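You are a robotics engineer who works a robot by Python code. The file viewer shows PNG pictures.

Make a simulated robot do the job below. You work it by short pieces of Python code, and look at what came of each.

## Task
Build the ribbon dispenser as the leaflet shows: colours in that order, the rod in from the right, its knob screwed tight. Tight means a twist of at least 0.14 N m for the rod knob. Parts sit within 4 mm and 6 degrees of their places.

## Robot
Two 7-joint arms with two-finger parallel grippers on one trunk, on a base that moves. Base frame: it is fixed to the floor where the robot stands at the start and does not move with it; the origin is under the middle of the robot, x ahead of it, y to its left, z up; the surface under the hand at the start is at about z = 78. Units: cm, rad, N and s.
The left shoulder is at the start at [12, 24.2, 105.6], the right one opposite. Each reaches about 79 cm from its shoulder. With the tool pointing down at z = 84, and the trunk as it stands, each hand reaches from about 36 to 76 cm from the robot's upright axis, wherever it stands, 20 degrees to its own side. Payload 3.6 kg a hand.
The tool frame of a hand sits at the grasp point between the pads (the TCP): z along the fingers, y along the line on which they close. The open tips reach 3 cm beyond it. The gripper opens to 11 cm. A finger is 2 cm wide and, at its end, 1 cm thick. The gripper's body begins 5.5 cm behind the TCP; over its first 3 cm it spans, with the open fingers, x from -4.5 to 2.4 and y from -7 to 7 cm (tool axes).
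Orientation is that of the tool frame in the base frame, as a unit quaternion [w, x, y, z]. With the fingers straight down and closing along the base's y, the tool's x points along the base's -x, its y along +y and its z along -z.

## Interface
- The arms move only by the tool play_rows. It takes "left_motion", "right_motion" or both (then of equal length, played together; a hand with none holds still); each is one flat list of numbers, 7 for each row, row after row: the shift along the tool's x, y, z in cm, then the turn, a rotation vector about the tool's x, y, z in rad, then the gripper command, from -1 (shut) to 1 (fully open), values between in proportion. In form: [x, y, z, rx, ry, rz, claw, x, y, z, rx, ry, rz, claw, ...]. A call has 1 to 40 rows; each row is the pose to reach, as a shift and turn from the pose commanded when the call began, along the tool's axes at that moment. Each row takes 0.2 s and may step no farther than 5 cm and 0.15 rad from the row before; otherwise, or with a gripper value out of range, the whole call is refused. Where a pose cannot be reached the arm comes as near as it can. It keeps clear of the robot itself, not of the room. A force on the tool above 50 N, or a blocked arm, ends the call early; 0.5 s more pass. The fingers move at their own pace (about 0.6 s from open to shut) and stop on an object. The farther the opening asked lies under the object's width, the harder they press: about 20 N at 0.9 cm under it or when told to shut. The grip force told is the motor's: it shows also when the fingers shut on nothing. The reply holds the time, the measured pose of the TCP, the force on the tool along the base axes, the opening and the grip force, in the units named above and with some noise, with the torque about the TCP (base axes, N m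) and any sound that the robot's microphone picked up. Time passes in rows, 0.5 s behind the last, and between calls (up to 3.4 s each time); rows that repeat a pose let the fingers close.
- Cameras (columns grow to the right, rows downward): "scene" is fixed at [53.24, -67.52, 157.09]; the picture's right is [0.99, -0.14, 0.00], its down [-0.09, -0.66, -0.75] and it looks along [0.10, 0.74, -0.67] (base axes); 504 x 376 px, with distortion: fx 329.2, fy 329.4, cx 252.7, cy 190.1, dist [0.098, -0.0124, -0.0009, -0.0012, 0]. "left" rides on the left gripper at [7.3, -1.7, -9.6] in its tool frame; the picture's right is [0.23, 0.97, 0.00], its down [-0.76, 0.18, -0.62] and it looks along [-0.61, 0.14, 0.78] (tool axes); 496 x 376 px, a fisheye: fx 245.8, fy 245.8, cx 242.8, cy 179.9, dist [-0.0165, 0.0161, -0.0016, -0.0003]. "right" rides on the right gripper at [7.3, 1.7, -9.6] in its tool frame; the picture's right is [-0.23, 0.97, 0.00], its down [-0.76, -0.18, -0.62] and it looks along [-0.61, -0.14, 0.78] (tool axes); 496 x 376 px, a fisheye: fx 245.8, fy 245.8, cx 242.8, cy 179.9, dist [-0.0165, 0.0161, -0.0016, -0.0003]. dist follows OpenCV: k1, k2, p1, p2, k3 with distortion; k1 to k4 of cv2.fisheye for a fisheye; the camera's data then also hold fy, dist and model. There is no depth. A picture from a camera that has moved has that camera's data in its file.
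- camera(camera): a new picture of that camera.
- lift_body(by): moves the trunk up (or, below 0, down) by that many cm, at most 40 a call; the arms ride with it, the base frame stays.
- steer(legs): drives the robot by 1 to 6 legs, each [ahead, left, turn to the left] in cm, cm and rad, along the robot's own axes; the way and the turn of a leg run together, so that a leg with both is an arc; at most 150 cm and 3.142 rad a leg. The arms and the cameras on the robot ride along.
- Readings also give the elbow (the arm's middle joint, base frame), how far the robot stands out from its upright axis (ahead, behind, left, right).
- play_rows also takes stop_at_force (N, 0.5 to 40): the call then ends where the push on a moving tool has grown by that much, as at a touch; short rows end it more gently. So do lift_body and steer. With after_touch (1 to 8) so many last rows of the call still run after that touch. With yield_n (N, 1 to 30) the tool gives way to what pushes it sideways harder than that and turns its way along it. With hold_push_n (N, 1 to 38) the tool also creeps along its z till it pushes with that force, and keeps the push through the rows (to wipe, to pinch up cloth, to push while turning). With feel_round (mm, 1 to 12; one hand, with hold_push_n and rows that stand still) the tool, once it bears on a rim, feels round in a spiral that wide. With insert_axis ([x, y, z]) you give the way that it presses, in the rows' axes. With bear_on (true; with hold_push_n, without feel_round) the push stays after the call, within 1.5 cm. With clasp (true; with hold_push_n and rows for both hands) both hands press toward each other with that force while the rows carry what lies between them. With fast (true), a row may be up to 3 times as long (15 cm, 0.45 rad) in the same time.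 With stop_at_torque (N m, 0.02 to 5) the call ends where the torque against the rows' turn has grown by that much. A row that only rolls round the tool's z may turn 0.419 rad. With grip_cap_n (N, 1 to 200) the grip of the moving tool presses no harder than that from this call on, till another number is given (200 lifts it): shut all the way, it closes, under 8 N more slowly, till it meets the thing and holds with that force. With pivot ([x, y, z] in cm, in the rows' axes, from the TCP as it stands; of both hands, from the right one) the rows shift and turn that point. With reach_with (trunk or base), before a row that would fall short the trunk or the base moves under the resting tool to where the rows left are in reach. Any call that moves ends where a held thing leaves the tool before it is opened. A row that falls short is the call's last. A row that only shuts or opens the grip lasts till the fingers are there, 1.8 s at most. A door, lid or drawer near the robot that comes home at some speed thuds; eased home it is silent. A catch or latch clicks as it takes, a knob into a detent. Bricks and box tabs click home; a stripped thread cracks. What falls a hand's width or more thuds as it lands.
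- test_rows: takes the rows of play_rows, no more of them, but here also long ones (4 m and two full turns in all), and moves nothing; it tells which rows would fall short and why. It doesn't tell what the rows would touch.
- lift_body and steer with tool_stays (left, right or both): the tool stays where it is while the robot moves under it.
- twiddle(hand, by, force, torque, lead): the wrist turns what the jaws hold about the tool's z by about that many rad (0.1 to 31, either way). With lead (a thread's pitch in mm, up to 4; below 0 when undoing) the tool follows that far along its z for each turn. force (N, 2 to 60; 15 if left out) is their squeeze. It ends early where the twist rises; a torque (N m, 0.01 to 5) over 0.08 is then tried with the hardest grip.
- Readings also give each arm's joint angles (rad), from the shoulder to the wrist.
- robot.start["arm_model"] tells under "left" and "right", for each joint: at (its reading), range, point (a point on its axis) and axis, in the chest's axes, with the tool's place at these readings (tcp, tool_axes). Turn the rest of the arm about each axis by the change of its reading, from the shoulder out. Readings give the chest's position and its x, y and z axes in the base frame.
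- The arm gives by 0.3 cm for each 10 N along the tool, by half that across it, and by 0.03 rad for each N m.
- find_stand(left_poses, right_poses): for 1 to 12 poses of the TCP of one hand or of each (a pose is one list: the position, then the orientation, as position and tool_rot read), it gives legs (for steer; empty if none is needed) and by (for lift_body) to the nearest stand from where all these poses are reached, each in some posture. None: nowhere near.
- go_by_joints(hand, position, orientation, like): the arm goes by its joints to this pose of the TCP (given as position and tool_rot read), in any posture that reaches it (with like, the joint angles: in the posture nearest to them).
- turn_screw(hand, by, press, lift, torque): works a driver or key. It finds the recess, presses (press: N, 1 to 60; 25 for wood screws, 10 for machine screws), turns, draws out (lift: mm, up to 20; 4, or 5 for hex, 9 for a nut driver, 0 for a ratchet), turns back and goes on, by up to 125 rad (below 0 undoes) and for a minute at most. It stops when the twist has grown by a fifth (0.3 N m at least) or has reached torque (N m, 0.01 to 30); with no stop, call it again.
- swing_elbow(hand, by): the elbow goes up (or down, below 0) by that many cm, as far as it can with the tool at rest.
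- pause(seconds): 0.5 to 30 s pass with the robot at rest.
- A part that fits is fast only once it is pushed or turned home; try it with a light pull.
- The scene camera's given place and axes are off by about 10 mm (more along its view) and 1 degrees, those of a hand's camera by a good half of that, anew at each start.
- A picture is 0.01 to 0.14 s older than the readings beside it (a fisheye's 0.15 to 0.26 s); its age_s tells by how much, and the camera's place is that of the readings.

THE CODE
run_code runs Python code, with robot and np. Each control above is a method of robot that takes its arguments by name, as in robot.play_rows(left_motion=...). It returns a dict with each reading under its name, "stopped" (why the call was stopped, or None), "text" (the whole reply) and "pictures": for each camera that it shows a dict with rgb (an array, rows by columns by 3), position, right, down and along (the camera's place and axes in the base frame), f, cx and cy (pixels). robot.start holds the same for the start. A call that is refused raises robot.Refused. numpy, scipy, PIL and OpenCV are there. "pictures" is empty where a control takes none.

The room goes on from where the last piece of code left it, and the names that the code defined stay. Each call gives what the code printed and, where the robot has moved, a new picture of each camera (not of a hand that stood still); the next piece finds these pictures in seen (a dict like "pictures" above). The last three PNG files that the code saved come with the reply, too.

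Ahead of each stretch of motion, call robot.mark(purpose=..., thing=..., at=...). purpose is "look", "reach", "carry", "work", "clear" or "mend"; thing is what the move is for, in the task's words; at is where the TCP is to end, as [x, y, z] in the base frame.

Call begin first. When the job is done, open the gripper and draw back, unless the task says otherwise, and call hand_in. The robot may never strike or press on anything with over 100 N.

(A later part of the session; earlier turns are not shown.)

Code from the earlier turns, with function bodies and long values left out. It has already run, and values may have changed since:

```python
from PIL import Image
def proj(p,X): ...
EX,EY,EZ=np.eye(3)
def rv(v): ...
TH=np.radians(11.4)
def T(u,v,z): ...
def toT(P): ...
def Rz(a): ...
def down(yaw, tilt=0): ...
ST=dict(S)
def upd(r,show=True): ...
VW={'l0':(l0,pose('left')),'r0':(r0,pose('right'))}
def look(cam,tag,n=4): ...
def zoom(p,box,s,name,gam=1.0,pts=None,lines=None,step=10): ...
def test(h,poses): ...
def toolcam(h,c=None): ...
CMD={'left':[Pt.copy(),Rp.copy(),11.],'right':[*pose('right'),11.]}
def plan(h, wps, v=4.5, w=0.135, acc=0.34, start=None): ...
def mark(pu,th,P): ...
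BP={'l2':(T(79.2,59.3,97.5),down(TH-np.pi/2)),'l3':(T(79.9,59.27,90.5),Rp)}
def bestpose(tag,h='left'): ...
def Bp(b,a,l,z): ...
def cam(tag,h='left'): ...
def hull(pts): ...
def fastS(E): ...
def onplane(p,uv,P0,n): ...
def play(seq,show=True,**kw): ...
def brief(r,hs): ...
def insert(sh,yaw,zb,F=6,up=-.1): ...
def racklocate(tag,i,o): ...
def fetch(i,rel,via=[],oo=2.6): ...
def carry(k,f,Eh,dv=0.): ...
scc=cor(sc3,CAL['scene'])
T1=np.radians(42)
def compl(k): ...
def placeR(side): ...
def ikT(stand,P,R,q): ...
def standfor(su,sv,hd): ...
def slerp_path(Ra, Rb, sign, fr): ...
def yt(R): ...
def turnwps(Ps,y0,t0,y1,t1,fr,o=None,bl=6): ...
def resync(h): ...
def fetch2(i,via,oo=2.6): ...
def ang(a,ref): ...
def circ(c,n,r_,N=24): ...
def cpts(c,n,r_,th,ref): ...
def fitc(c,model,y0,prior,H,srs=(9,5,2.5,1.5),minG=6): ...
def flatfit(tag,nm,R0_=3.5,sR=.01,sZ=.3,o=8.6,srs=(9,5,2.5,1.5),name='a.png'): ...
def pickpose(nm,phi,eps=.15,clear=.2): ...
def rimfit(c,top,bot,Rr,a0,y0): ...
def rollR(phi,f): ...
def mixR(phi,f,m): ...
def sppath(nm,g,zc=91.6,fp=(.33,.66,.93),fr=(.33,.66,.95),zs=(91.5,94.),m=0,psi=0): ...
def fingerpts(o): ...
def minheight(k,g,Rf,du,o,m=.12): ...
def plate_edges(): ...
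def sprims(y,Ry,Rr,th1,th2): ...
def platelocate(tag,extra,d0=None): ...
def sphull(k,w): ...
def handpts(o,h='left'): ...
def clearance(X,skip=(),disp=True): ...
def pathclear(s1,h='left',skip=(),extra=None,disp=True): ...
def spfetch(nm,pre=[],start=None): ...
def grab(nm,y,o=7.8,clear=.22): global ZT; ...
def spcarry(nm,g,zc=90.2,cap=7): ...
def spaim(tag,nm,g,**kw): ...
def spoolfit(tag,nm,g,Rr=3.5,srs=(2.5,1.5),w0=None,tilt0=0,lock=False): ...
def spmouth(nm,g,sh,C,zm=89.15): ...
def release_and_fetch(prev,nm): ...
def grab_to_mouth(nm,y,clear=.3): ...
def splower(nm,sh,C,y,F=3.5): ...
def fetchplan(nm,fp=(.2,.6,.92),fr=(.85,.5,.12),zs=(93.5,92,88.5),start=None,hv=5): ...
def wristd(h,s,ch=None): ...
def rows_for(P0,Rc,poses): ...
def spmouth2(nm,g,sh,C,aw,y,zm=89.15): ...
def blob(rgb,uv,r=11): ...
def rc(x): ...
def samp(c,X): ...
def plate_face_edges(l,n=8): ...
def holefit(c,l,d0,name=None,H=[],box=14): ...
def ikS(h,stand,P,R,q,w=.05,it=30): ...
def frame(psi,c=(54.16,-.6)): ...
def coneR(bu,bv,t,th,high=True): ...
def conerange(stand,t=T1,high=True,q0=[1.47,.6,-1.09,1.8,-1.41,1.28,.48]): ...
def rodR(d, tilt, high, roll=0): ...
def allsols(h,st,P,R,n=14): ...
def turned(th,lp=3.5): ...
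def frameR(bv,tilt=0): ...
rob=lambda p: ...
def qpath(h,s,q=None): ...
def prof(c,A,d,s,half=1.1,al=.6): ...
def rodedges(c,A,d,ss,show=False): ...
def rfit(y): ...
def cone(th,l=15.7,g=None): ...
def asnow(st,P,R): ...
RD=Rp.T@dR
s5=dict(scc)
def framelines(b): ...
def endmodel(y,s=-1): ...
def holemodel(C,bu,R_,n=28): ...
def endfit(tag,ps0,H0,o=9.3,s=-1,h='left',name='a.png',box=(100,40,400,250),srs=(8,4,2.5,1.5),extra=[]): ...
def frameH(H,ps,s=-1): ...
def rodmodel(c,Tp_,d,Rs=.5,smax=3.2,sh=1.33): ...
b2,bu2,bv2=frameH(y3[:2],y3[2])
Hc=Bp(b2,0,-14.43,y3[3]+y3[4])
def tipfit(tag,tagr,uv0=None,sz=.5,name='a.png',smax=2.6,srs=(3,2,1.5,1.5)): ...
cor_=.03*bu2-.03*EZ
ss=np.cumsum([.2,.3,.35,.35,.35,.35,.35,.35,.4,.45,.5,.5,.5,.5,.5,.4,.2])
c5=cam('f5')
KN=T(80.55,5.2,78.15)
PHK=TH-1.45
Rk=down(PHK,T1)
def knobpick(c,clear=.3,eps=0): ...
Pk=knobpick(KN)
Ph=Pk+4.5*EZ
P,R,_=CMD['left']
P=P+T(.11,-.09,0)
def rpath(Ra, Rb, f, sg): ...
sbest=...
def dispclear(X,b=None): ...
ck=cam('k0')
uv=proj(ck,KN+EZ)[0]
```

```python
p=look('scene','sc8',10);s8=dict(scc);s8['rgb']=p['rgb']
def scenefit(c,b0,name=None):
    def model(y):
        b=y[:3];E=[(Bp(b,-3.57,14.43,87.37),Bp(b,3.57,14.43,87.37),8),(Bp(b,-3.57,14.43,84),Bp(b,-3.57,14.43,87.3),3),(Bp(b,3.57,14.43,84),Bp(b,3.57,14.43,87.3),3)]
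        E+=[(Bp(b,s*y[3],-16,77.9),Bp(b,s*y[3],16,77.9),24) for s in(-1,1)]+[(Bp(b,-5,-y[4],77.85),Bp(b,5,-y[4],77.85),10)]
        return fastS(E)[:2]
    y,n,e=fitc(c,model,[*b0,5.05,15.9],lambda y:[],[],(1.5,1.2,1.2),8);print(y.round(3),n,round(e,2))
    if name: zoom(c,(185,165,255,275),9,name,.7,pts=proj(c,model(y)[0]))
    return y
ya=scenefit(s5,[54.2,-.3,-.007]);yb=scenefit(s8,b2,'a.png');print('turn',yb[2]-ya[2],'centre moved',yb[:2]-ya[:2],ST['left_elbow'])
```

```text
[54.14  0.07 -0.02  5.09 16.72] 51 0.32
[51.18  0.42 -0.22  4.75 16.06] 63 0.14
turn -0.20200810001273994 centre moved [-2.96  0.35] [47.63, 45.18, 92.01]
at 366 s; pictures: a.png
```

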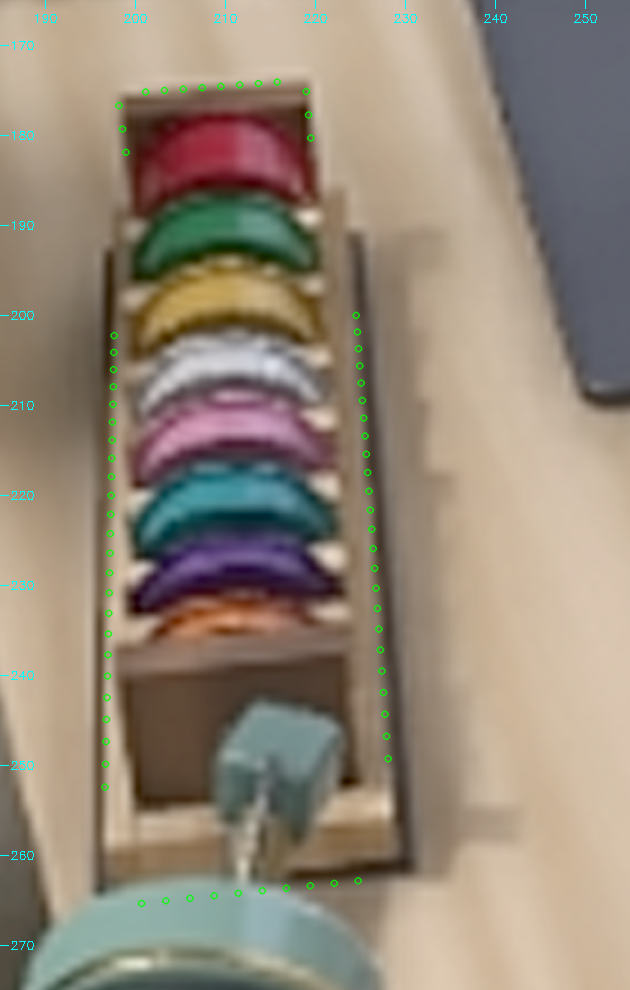

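```python
P,R,_=CMD['right'];P1=P+.05*bu2+8*bv2
mark('work','rod',P+13.5*bv2)
r=play({'right':plan('right',[(P1,R,0)],v=.5,acc=.34)+[(P1,R,0)]},stop_at_force=4)
print('advanced',(np.array(ST['right_position'])-P)@bv2)
look('right','f6r',6);BP['f6r']=tuple(CMD['right'][:2]);c6=cam('f6r','right')
zoom(c6,(100,0,340,200),4.5,'a.png',.65,lines=framelines(b2),step=20)
```

```text
t 370.3 stopped: 
   right T [ 46.52 -22.37  85.91] F [ 0.18 -0.65 -0.1 ] M [0.   0.01 0.  ] open 0.93 20.5 q [ 2.1   1.04 -1.98  1.88 -1.42  1.25 -1.43]
advanced 7.937723759956365
at 370 s; pictures: scene, right, a.png
```

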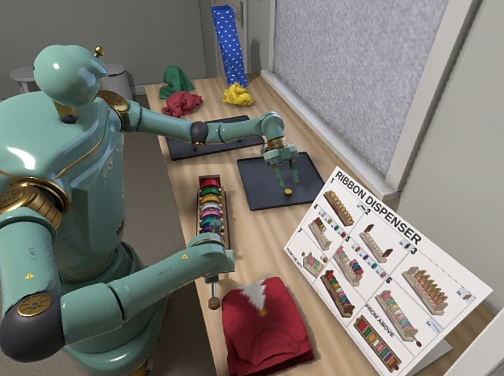

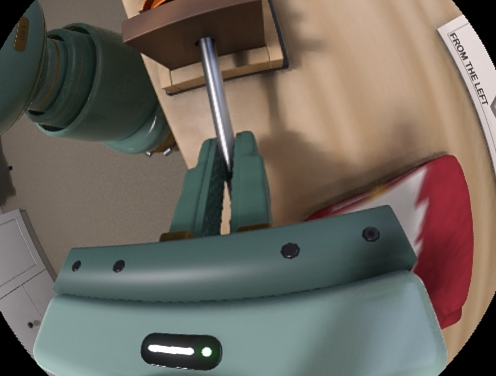

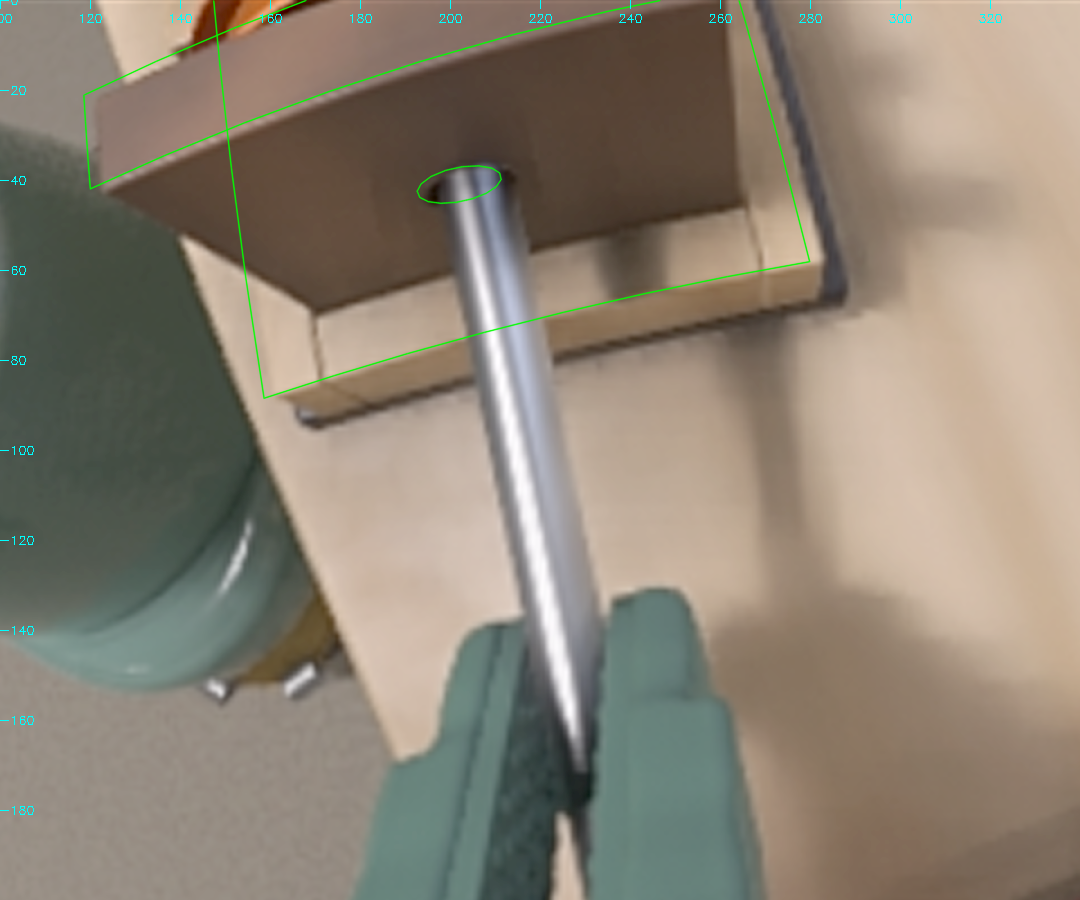

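```python
z6,y6=endfit('f6r',-.213,toT(Hc+.2*bu2),o=1,h='right',srs=(3,2,1.5),name=None,extra=[hull(np.array(circ(Hc,bv2,.75,10)+circ(Hc-9*bv2,bv2,.75,10)))])
bR,buR,bvR=frameH(y6[:2],-.213);HR=Bp(bR,0,-14.43,y6[3]+y6[4])
Pq,Rq=bestpose('f6r','right');gap=(HR-(Pq+Rq@np.array([.96,0,3])))@bv2;print('gap',gap)
P,R,_=CMD['right'];P1=P-.05*bu2+(gap-.7)*bv2
r=play({'right':plan('right',[(P1,R,0)],v=.5,acc=.34)+[(P1,R,0)]},stop_at_force=4)
print('advanced',(np.array(ST['right_position'])-P)@bv2)
look('right','f7r',6);BP['f7r']=tuple(CMD['right'][:2]);c7=cam('f7r','right')
zoom(c7,(100,0,340,240),4.5,'a.png',.65,lines=framelines(bR),step=20)
```

```text
hole [ 48.25 -14.31] z 83.92 R 0.575 yaw -0.205 dz -0.02 centre [51.19 -0.18] 52 0.21
gap 5.91700285022006
t 373.3 stopped: 
   right T [ 47.77 -17.23  85.91] F [ 0.51 -0.51 -0.2 ] M [-0.05 -0.01  0.  ] open 0.93 19.4 q [ 2.1   0.94 -1.98  1.95 -1.43  1.15 -1.23]
advanced 5.220229606851812
at 373 s; pictures: scene, right, a.png
```

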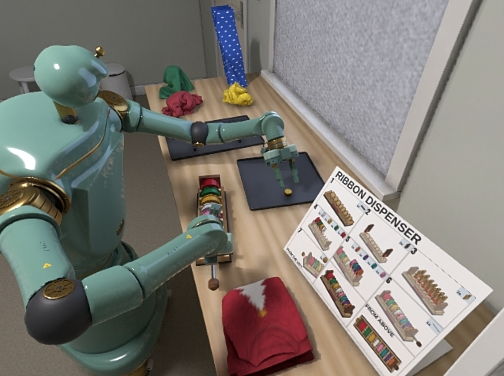

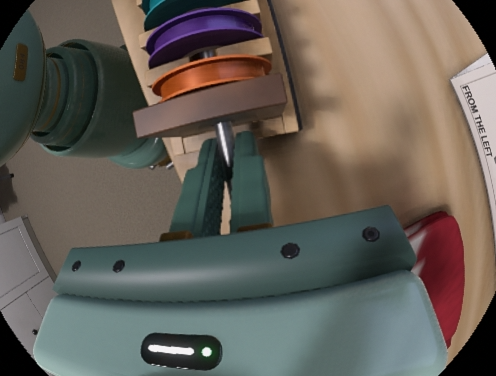

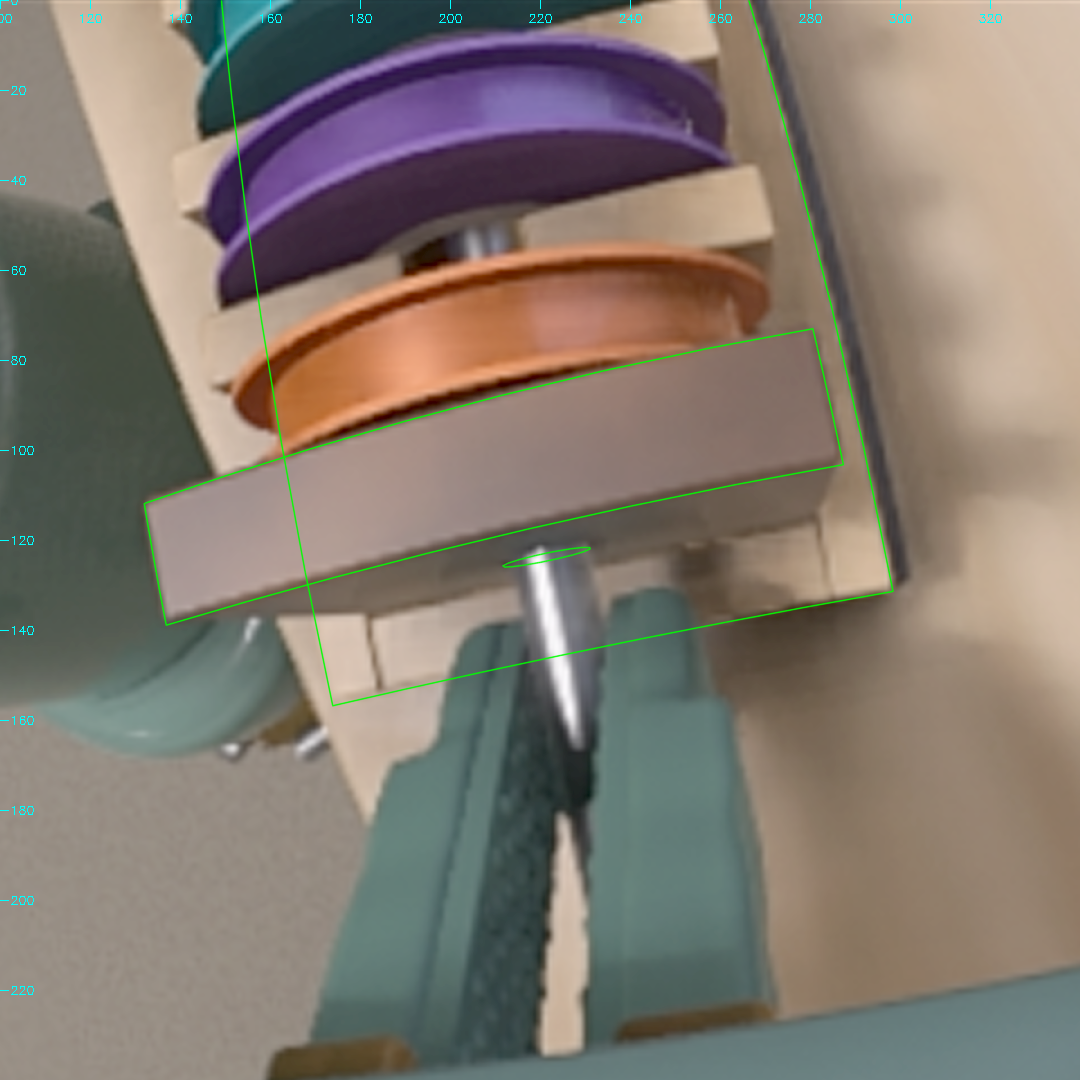

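```python
P,R,_=CMD['right'];P1=P-10.2*bv2
mark('reach','rod',P1)
r=play({'right':[(P,R,3.9)]*2+plan('right',[(P1,R,3.9)],v=1.8,acc=.34,start=[P,R,3.9])+[(P1,R,3.9)]})
look('right','f8r',6);BP['f8r']=tuple(CMD['right'][:2]);c8=cam('f8r','right')
Hf=HR-11*bv2
zoom(c8,(130,0,340,240),4.5,'a.png',.65,lines=framelines(bR)+[circ(Hf,bv2,1.45,24),circ(Hf-2.4*bv2,bv2,1.45,24),[HR+.5*bu2,Hf+.5*bu2],[HR-.5*bu2,Hf-.5*bu2]],step=20)
```

```text
t 375.8 stopped: 
   right T [ 45.66 -27.26  85.72] F [0.14 0.18 0.5 ] M [ 0.01 -0.02  0.02] open 3.91 0.0 q [ 2.11  1.12 -1.99  1.8  -1.41  1.36 -1.61]
at 376 s; pictures: scene, right, a.png
```

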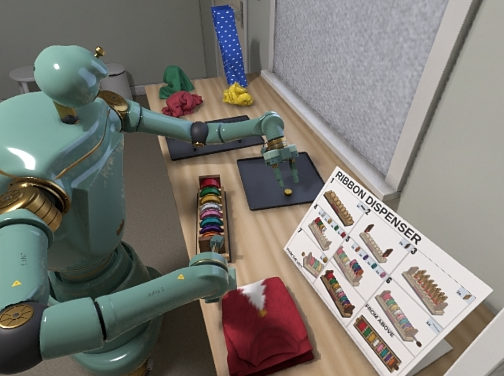

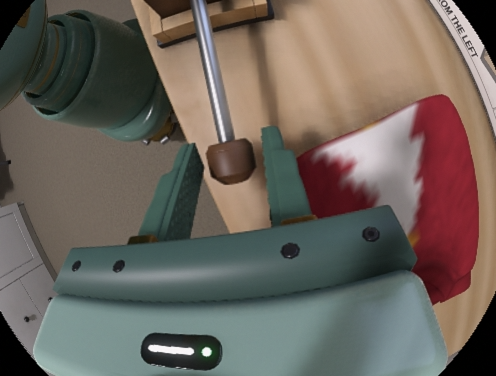

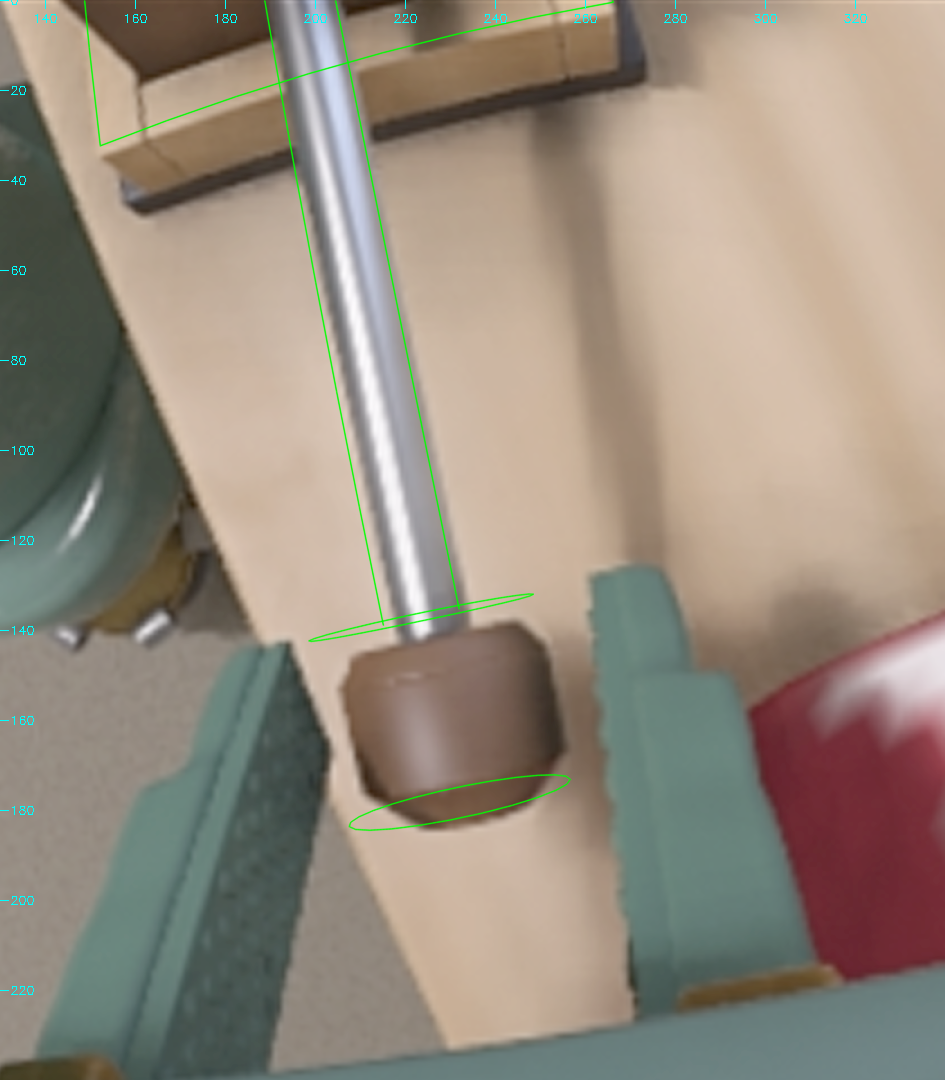

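```python
def shaftpts(c,A,d,ss,r=.5):
    X=[];D=[]
    for s in ss:
        C=A+s*d;v=C-c['position'];v-=(v@d)*d;L_=np.linalg.norm(v);v/=L_;w=np.cross(d,v);k=r/L_
        for sg in(-1,1): X.append(C+r*(sg*w*np.sqrt(1-k*k)-v*k));D.append(d*.02)
    return np.array(X),np.array(D)
ct=toolcam('right');Y=np.array([0,1.,0])
def inhand(tag,ss,y0=(0,0)):
    ct['rgb']=VW[tag][0]['rgb'];c=dict(ct)
    y,n,e=fitc(c,lambda y:shaftpts(c,np.array([0,y[0],2.15]),RD+y[1]*Y,ss,y[2]),[*y0,.5],lambda y:[],[],(3,2,1.5),5);print(tag,y.round(4).tolist(),n,round(e,2));return y
ya=inhand('f5r',np.linspace(2,9,14));yb=inhand('f8r',np.linspace(2,9,14))
c=dict(ct);face=onplane(c,np.array([[226,141.7]]),np.array([0,0,2.15])+.5*np.cross(RD,Y)*-1,np.cross(RD,Y))[0];sf=(face-[0,0,2.15])@RD;print('face ahead of crossing',sf,np.cross(RD,Y))
```

```text
f5r [-0.0593, 0.0002, 0.4988] 27 0.12
code157:5: RuntimeWarning: invalid value encountered in sqrt
  for sg in(-1,1): X.append(C+r*(sg*w*np.sqrt(1-k*k)-v*k));D.append(d*.02)
f8r [-994.8524, -0.0634, 987.6006] 10 0.22
face ahead of crossing 0.8590474472093764 [-0.48  0.    0.88]
at 376 s; pictures: none, as the robot has not moved
```

```python
def inhand(tag,ss,y0=(-.06,0)):
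    c=dict(ct);c['rgb']=VW[tag][0]['rgb']
    y,n,e=fitc(c,lambda y:shaftpts(c,np.array([0,y[0],2.15]),RD+y[1]*Y,ss,y[2]),[*y0,.5],lambda y:[(y[2]-.5)/.01*.5,(y[0]-y0[0])/.3*.5,y[1]/.03*.5],[],(2.5,1.5,1.5),5);print(tag,y.round(4).tolist(),n,round(e,2));return y
yb=inhand('f8r',np.linspace(2,9,14))
P,R,_=CMD['right'];dy=yb[0]+.06;assert abs(dy)<.25
P1=P+R@Y*dy-(1.25+.32-sf)*bv2;print(toT(P1-P))
r=play({'right':[(P+.5*(P1-P),R,3.9),(P1,R,3.9),(P1,R,3.9)]+[(P1,R,0)]*3})
look('right','f9r',6);BP['f9r']=tuple(CMD['right'][:2]);c9=cam('f9r','right');yc=inhand('f9r',np.linspace(2.5,9,14))
zoom(c9,(130,0,340,240),4.5,'a.png',.65,step=20)
```

```text
f8r [-0.0032, -0.0076, 0.4895] 22 0.16
[-0.1  -0.71  0.  ]
t 377.4 stopped: 
   right T [ 45.48 -27.99  85.85] F [-0.1   0.14  0.03] M [-0.03 -0.05  0.05] open 2.68 19.7 q [ 2.11  1.13 -1.99  1.78 -1.41  1.38 -1.64]
f9r [0.0425, -0.0059, 0.4861] 23 0.14
at 377 s; pictures: scene, right, a.png
```

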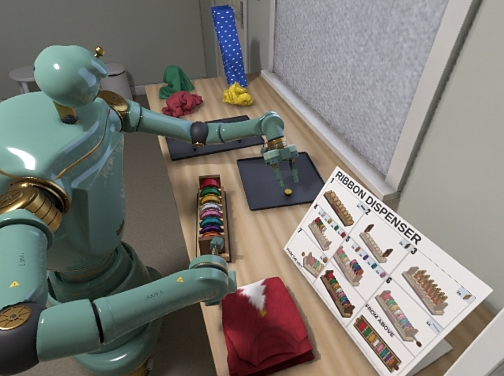

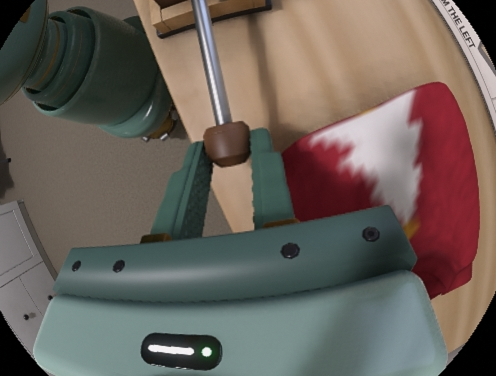

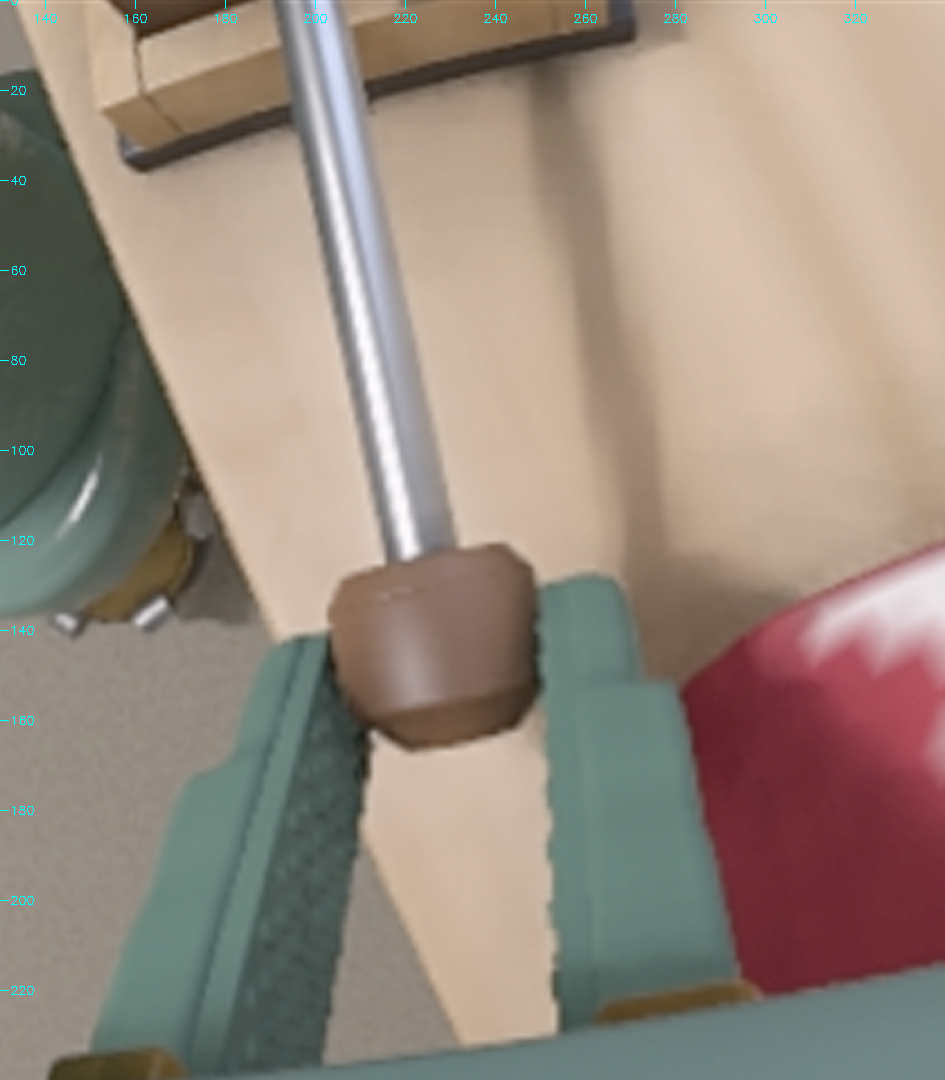

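```python
P,R,_=CMD['right'];P9=P.copy();G9=P+R@np.array([0,0,2.15])
def pushpose(s):
    f=min(s/6,1);R1=rv(bu2*.014*f)@R;return G9+s*bv2-.14*f*EZ-R1@np.array([0,0,2.15]),R1,0
ss=np.cumsum([.2,.4]+[.5]*14+[.4]+[.3]*13);print(ss[-1])
mark('work','rod',pushpose(11.3)[0])
r=play({'right':[pushpose(s) for s in ss]},stop_at_force=5)
print('advanced',(np.array(ST['right_position'])-P)@bv2)
look('right','g1r',6);BP['g1r']=tuple(CMD['right'][:2]);cg=cam('g1r','right')
zoom(cg,(110,0,320,200),5,'a.png',.65,step=20)
```

```text
11.90000000000001
t 380.5 stopped: stopped in row 13 (right hand): the force on the tool changed by as much as was asked; the commanded pose now 
   right T [ 46.4  -22.93  85.88] F [ 0.15 -1.26  2.2 ] M [-0.07  0.    0.01] open 2.68 20.3 q [ 2.12  1.05 -2.    1.87 -1.4   1.26 -1.46]
advanced 5.051352021777721
at 380 s; pictures: scene, right, a.png
```

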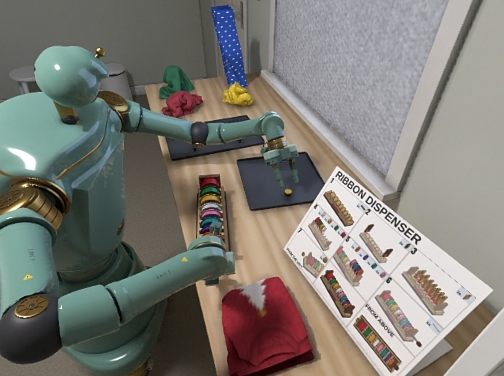

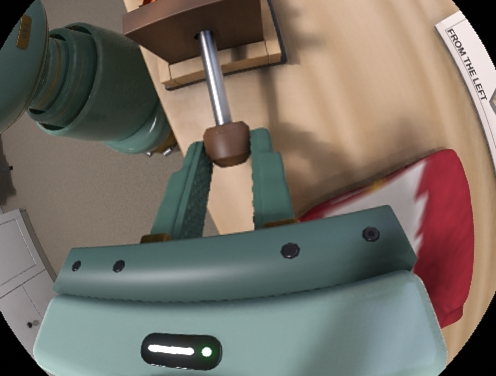

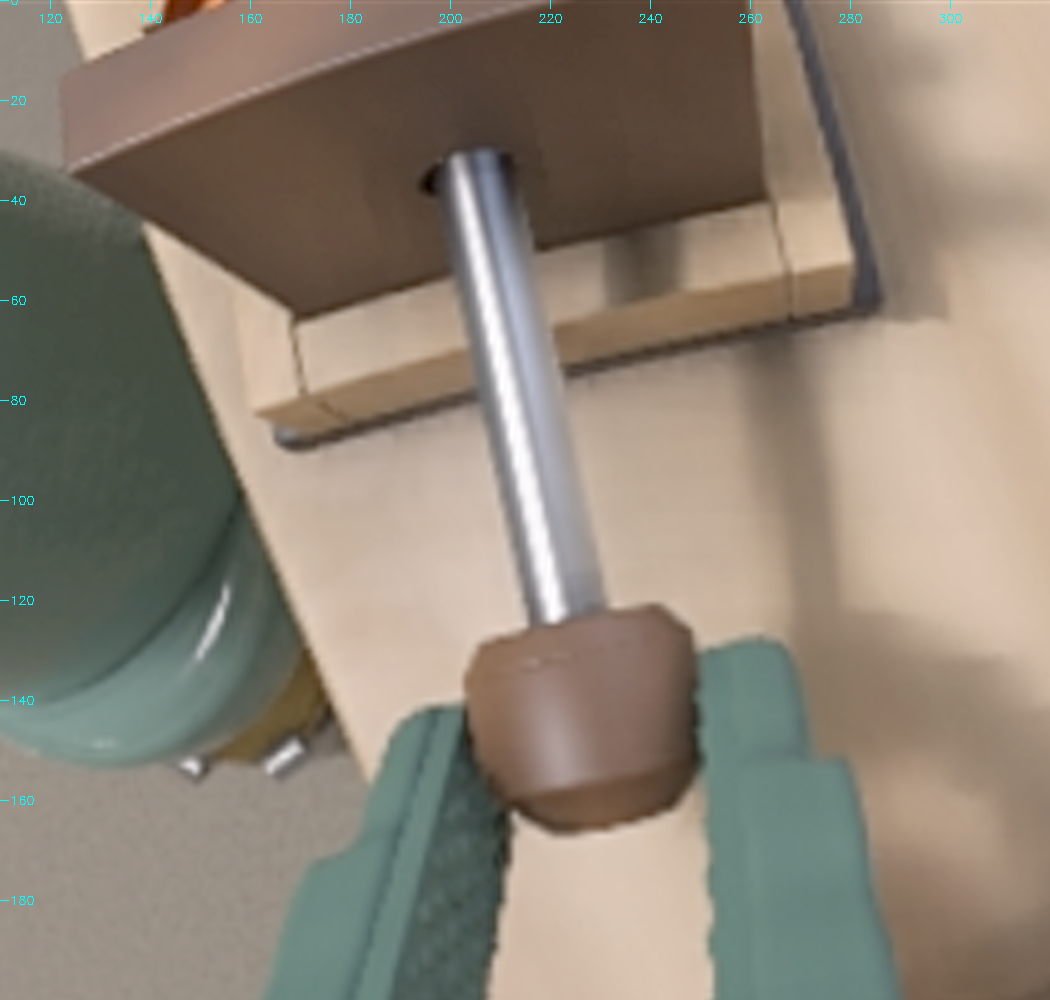

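```python
r=robot.pause(seconds=1.0);upd(r,False);brief(r,['right']);print('tool F',toT(ST['right_mean force']),(ST['right_mean force']@bu2).round(2),(ST['right_mean force']@bv2).round(2))
look('right','g1r',10);yd=inhand('g1r',np.linspace(2.5,6.5,12),(.04,-.006));ye=inhand('f9r',np.linspace(2.5,6.5,12),(.04,-.006))
zg,yg=endfit('g1r',-.21,toT(HR),o=2.7,h='right',srs=(3,2,1.5),name='b.png',box=(110,0,320,120),extra=[hull(np.array(circ(HR,bv2,.75,10)+circ(HR-9*bv2,bv2,.75,10)))])
Pq,Rq=bestpose('g1r','right');print('hand rod dir',toT(Rq@RD).round(4).tolist(),'grip rel hole',[(Pq+Rq@np.array([0,0,2.15])-HR)@e for e in(bu2,bv2,EZ)])
for t in('f6r','f7r','f8r','f9r'):
    Pq,Rq=bestpose(t,'right');print(t,toT(Rq@RD).round(4).tolist(),np.round([(Pq+Rq@np.array([0,0,2.15])-HR)@e for e in(bu2,bv2,EZ)],2))
p=look('scene','sc9',10);s9=dict(scc);s9['rgb']=p['rgb']
ims=[zoom(s_,(192,168,232,222),14,None,.7) for s_ in(s8,s9)];Image.fromarray(np.hstack(ims)).save('a.png')
```

```text
t 381.5 stopped: 
   right T [ 46.37 -22.96  85.88] F [ 0.63 -1.4   2.07] M [-0.07 -0.05 -0.01] open 2.68 19.9 q [ 2.12  1.05 -2.    1.87 -1.4   1.26 -1.46]
tool F [ 0.63 -1.4   2.07] 0.91 -1.24
g1r [0.0337, -0.007, 0.4904] 18 0.2
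f9r [0.0422, -0.0059, 0.4859] 24 0.1
hole [ 48.26 -14.4 ] z 83.95 R 0.565 yaw -0.202 dz 0.02 centre [51.15 -0.26] 39 0.43
hand rod dir [0.2081, 0.978, 0.0105] grip rel hole [np.float64(0.1406304518445586), np.float64(-7.7923312023029485), np.float64(0.023604909227202597)]
f6r [0.2079, 0.9781, 0.0009] [ 0.13 -7.17  0.09]
f7r [0.2086, 0.978, -0.0009] [ 0.13 -1.94  0.13]
f8r [0.2093, 0.9778, 0.0008] [  0.16 -12.16   0.07]
f9r [0.2087, 0.978, -0.0005] [  0.18 -12.9    0.11]
at 381 s; pictures: scene, b.png, a.png
```

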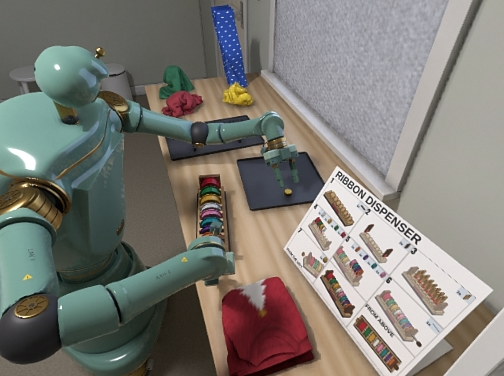

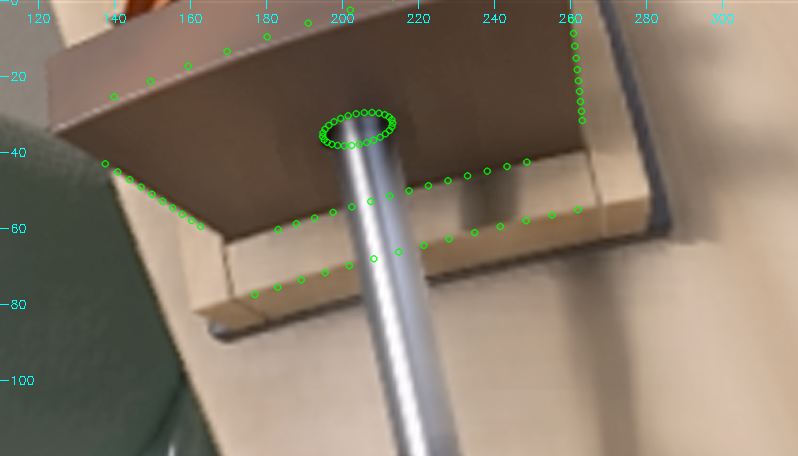

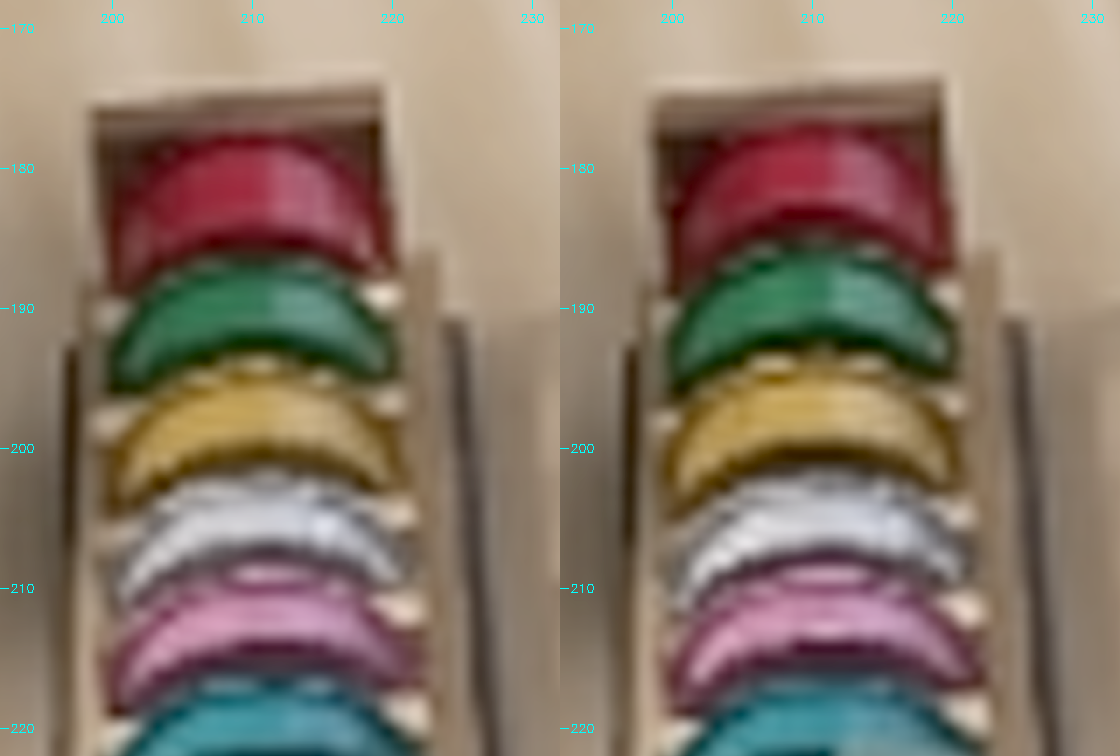

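```python
UPt=np.cross(RD,Y)*-1
def inhand2(tag,ss):
    c=dict(ct);c['rgb']=VW[tag][0]['rgb']
    y,n,e=fitc(c,lambda y:shaftpts(c,np.array([0,-.06+y[2],2.15])+y[0]*UPt,RD+y[1]*UPt+y[3]*Y,ss,.499),[0,0,0,0],lambda y:[y[0]/2,y[1]/.2,y[2]/.02*.3,y[3]/.002*.3],[],(2.5,1.5,1.5),5);print(tag,y.round(3).tolist(),n,round(e,2));return y
for t,ss in[('f5r',(2,9)),('f6r',(2,6)),('f8r',(2,9)),('f9r',(2.5,9)),('g1r',(2.5,6.5))]: yy=inhand2(t,np.linspace(*ss,20))
Pq,Rq=bestpose('g1r','right');print('hole in hand: up',(Rq.T@(HR-Pq)-[0,0,2.15])@UPt)
# head's apparent width
for t in('f9r','g1r'):
    c=dict(ct);c['rgb']=VW[t][0]['rgb'];y,n,e=fitc(c,lambda y:shaftpts(c,np.array([0,y[1],2.15])+y[0]*UPt,RD,np.linspace(.2,1.1,6),1.39),[-.5,-.06],lambda y:[y[0]/2],[],(2,1.5),4);print(t,'head',y,n,e)
ims=[zoom(s_,(196,262,232,300),14,None,.7) for s_ in(s9,)];Image.fromarray(np.hstack(ims)).save('a.png')
```

```text
f5r [0.016, -0.002, 0.004, -0.0] 39 0.18
f6r [0.027, -0.011, -0.004, 0.0] 34 0.15
f8r [-0.398, 0.028, -0.022, -0.001] 31 0.1
f9r [-0.571, 0.032, 0.003, -0.0] 31 0.12
g1r [-0.545, 0.043, -0.0, -0.0] 33 0.12
hole in hand: up -0.10538954789023222
f9r head [-0.77 -0.11] 9 0.2152917253514419
g1r head [-0.77 -0.12] 9 0.22945062756094917
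at 381 s; pictures: a.png
```

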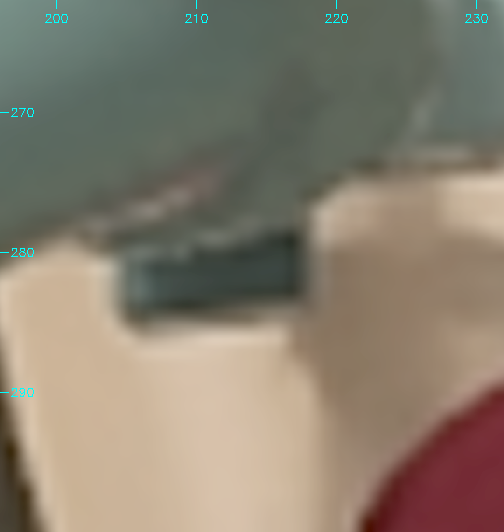

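```python
def rodinworld(tagr,yy):
    Pq,Rq=bestpose(tagr,'right');return Pq+Rq@(np.array([0,0,2.15])+yy[0]*UPt),Rq@(RD+yy[1]*UPt)/np.hypot(1,yy[1])
P,R,_=CMD['right'];A,dd=rodinworld('g1r',[-.56,.036]);sH=(HR-A)@bv2
dgoal=Rz(.003)@(dd-dd[2]*EZ);dgoal=dgoal/np.linalg.norm(dgoal)-.002*EZ
w=np.cross(dd,dgoal);R1=rv(w)@R;gH=np.array([0,0,2.15])-.56*UPt
A1=HR+.03*bu2-.02*EZ-(sH+.7)*dgoal;P1=(P+R@gH)+(A1-A)-R1@gH;print(w,np.round([(A1-A)@e for e in(bu2,bv2,EZ)],2))
mark('mend','rod',P1)
r=play({'right':[(P+f*(P1-P)-b_*bv2,rv(w*f)@R,0) for f,b_ in[(.15,.2),(.45,.3),(.8,.14),(1,0),(1,0),(1,0),(1,0)]]})
look('right','g2r',8);BP['g2r']=tuple(CMD['right'][:2]);yy=inhand2('g2r',np.linspace(2.5,7,20));A,dd=rodinworld('g2r',yy)
print('slope',dd[2].round(4),'at hole',np.round([(A+dd*((HR-A)@bv2)-HR)@e for e in(bu2,EZ)],2),'lever',(HR-A)@bv2)
zoom(cam('g2r','right'),(150,0,280,180),6,'b.png',.65,step=20)
p=look('scene','sc10',10);s10=dict(scc);s10['rgb']=p['rgb']
ims=[zoom(s_,(192,168,232,222),11,None,.7) for s_ in(s8,s9,s10)];Image.fromarray(np.hstack(ims)).save('a.png')
```

```text
[-0.05  0.    0.  ] [-0.05 -0.7   0.53]
t 382.9 stopped: 
   right T [ 46.45 -23.5   86.42] F [ 0.14  0.01 -0.35] M [-0.02  0.01  0.  ] open 2.68 20.2 q [ 2.15  1.05 -2.01  1.88 -1.44  1.3  -1.44]
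g2r [-0.538, 0.035, -0.003, -0.0] 35 0.13
slope -0.0012 at hole [ 0.09 -0.01] lever 8.486675300652031
at 383 s; pictures: scene, right, b.png, a.png
```

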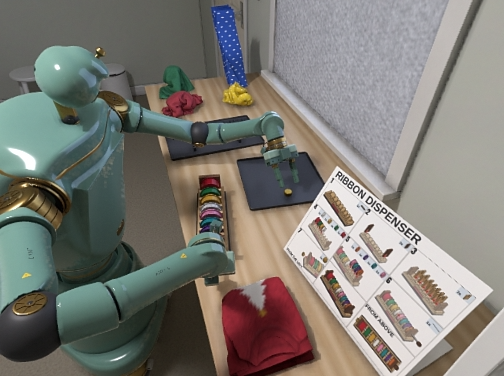

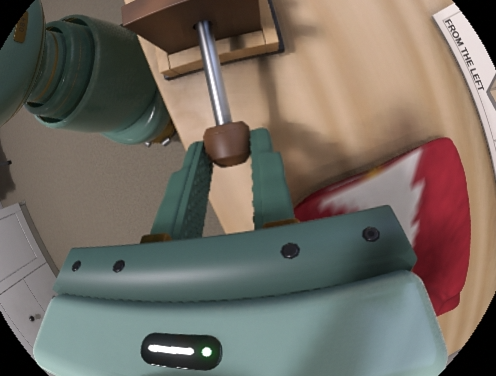

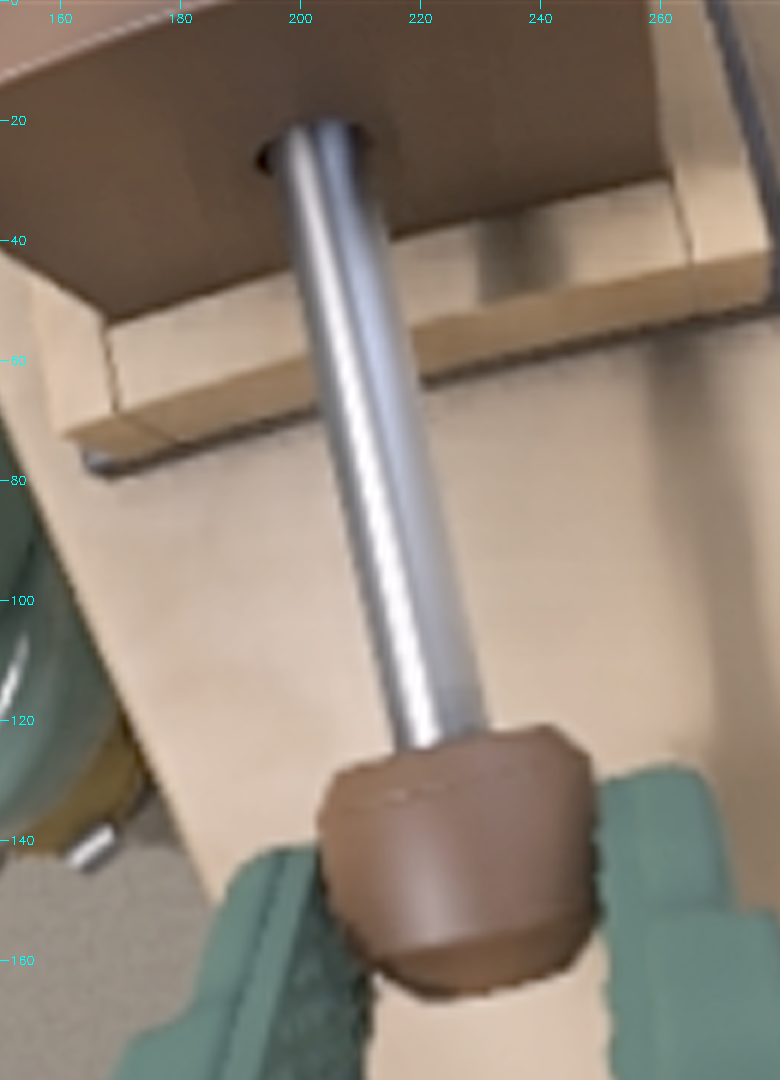

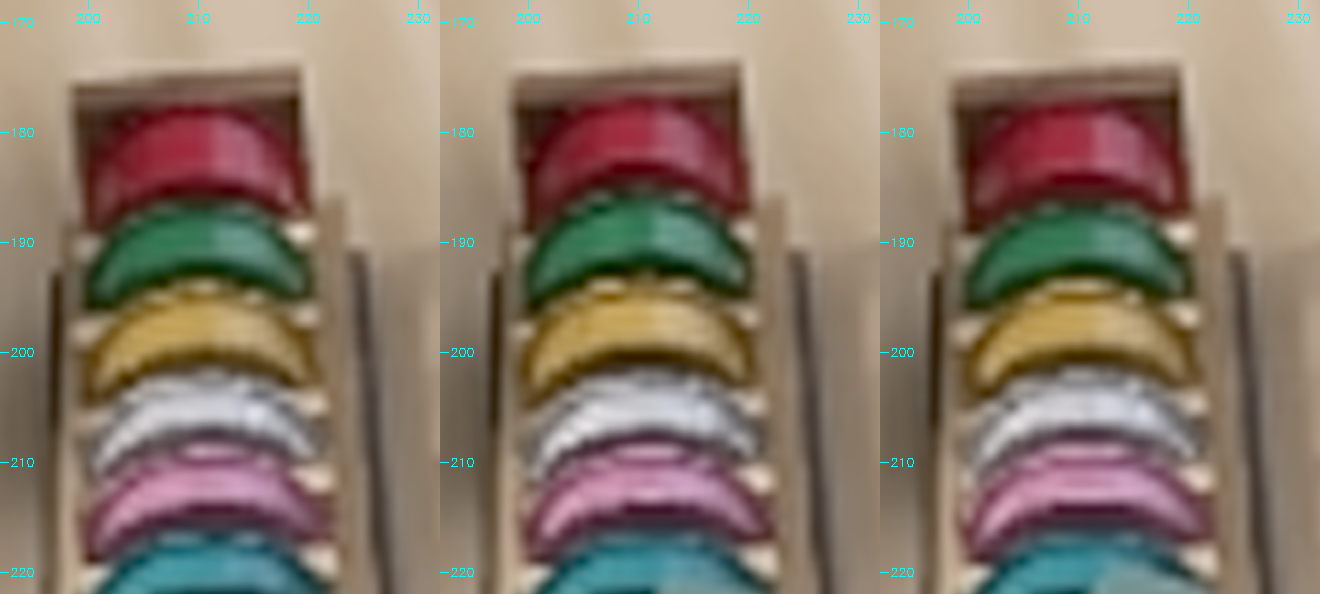

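```python
P,R,_=CMD['right'];P10=P.copy();dgo=Rz(.002)@bv2
ss=np.cumsum([.2,.35]+[.45]*6+[.3]*14);print(ss[-1])
mark('work','rod',P+6.7*dgo)
r=play({'right':[(P+s*dgo-.02*bu2,R,0) for s in ss]},stop_at_force=3.5)
print('advanced',(np.array(ST['right_position'])-P)@bv2)
look('right','g3r',6);BP['g3r']=tuple(CMD['right'][:2]);zoom(cam('g3r','right'),(110,0,320,200),5,'a.png',.65,step=20)
p=look('scene','sc11',10);s11=dict(scc);s11['rgb']=p['rgb']
ims=[zoom(s_,(192,165,232,222),11,None,.7) for s_ in(s10,s11)];Image.fromarray(np.hstack(ims)).save('b.png')
```

```text
7.449999999999998
t 387.7 stopped: stopped in row 21 (right hand): the force on the tool changed by as much as was asked; the commanded pose now 
   right T [ 47.75 -17.22  86.41] F [-0.41 -1.04 -0.6 ] M [-0.12 -0.02 -0.12] open 2.68 19.4 q [ 2.11  0.92 -1.96  1.95 -1.47  1.2  -1.2 ]
advanced 6.476175296940369
at 388 s; pictures: scene, right, a.png, b.png
```

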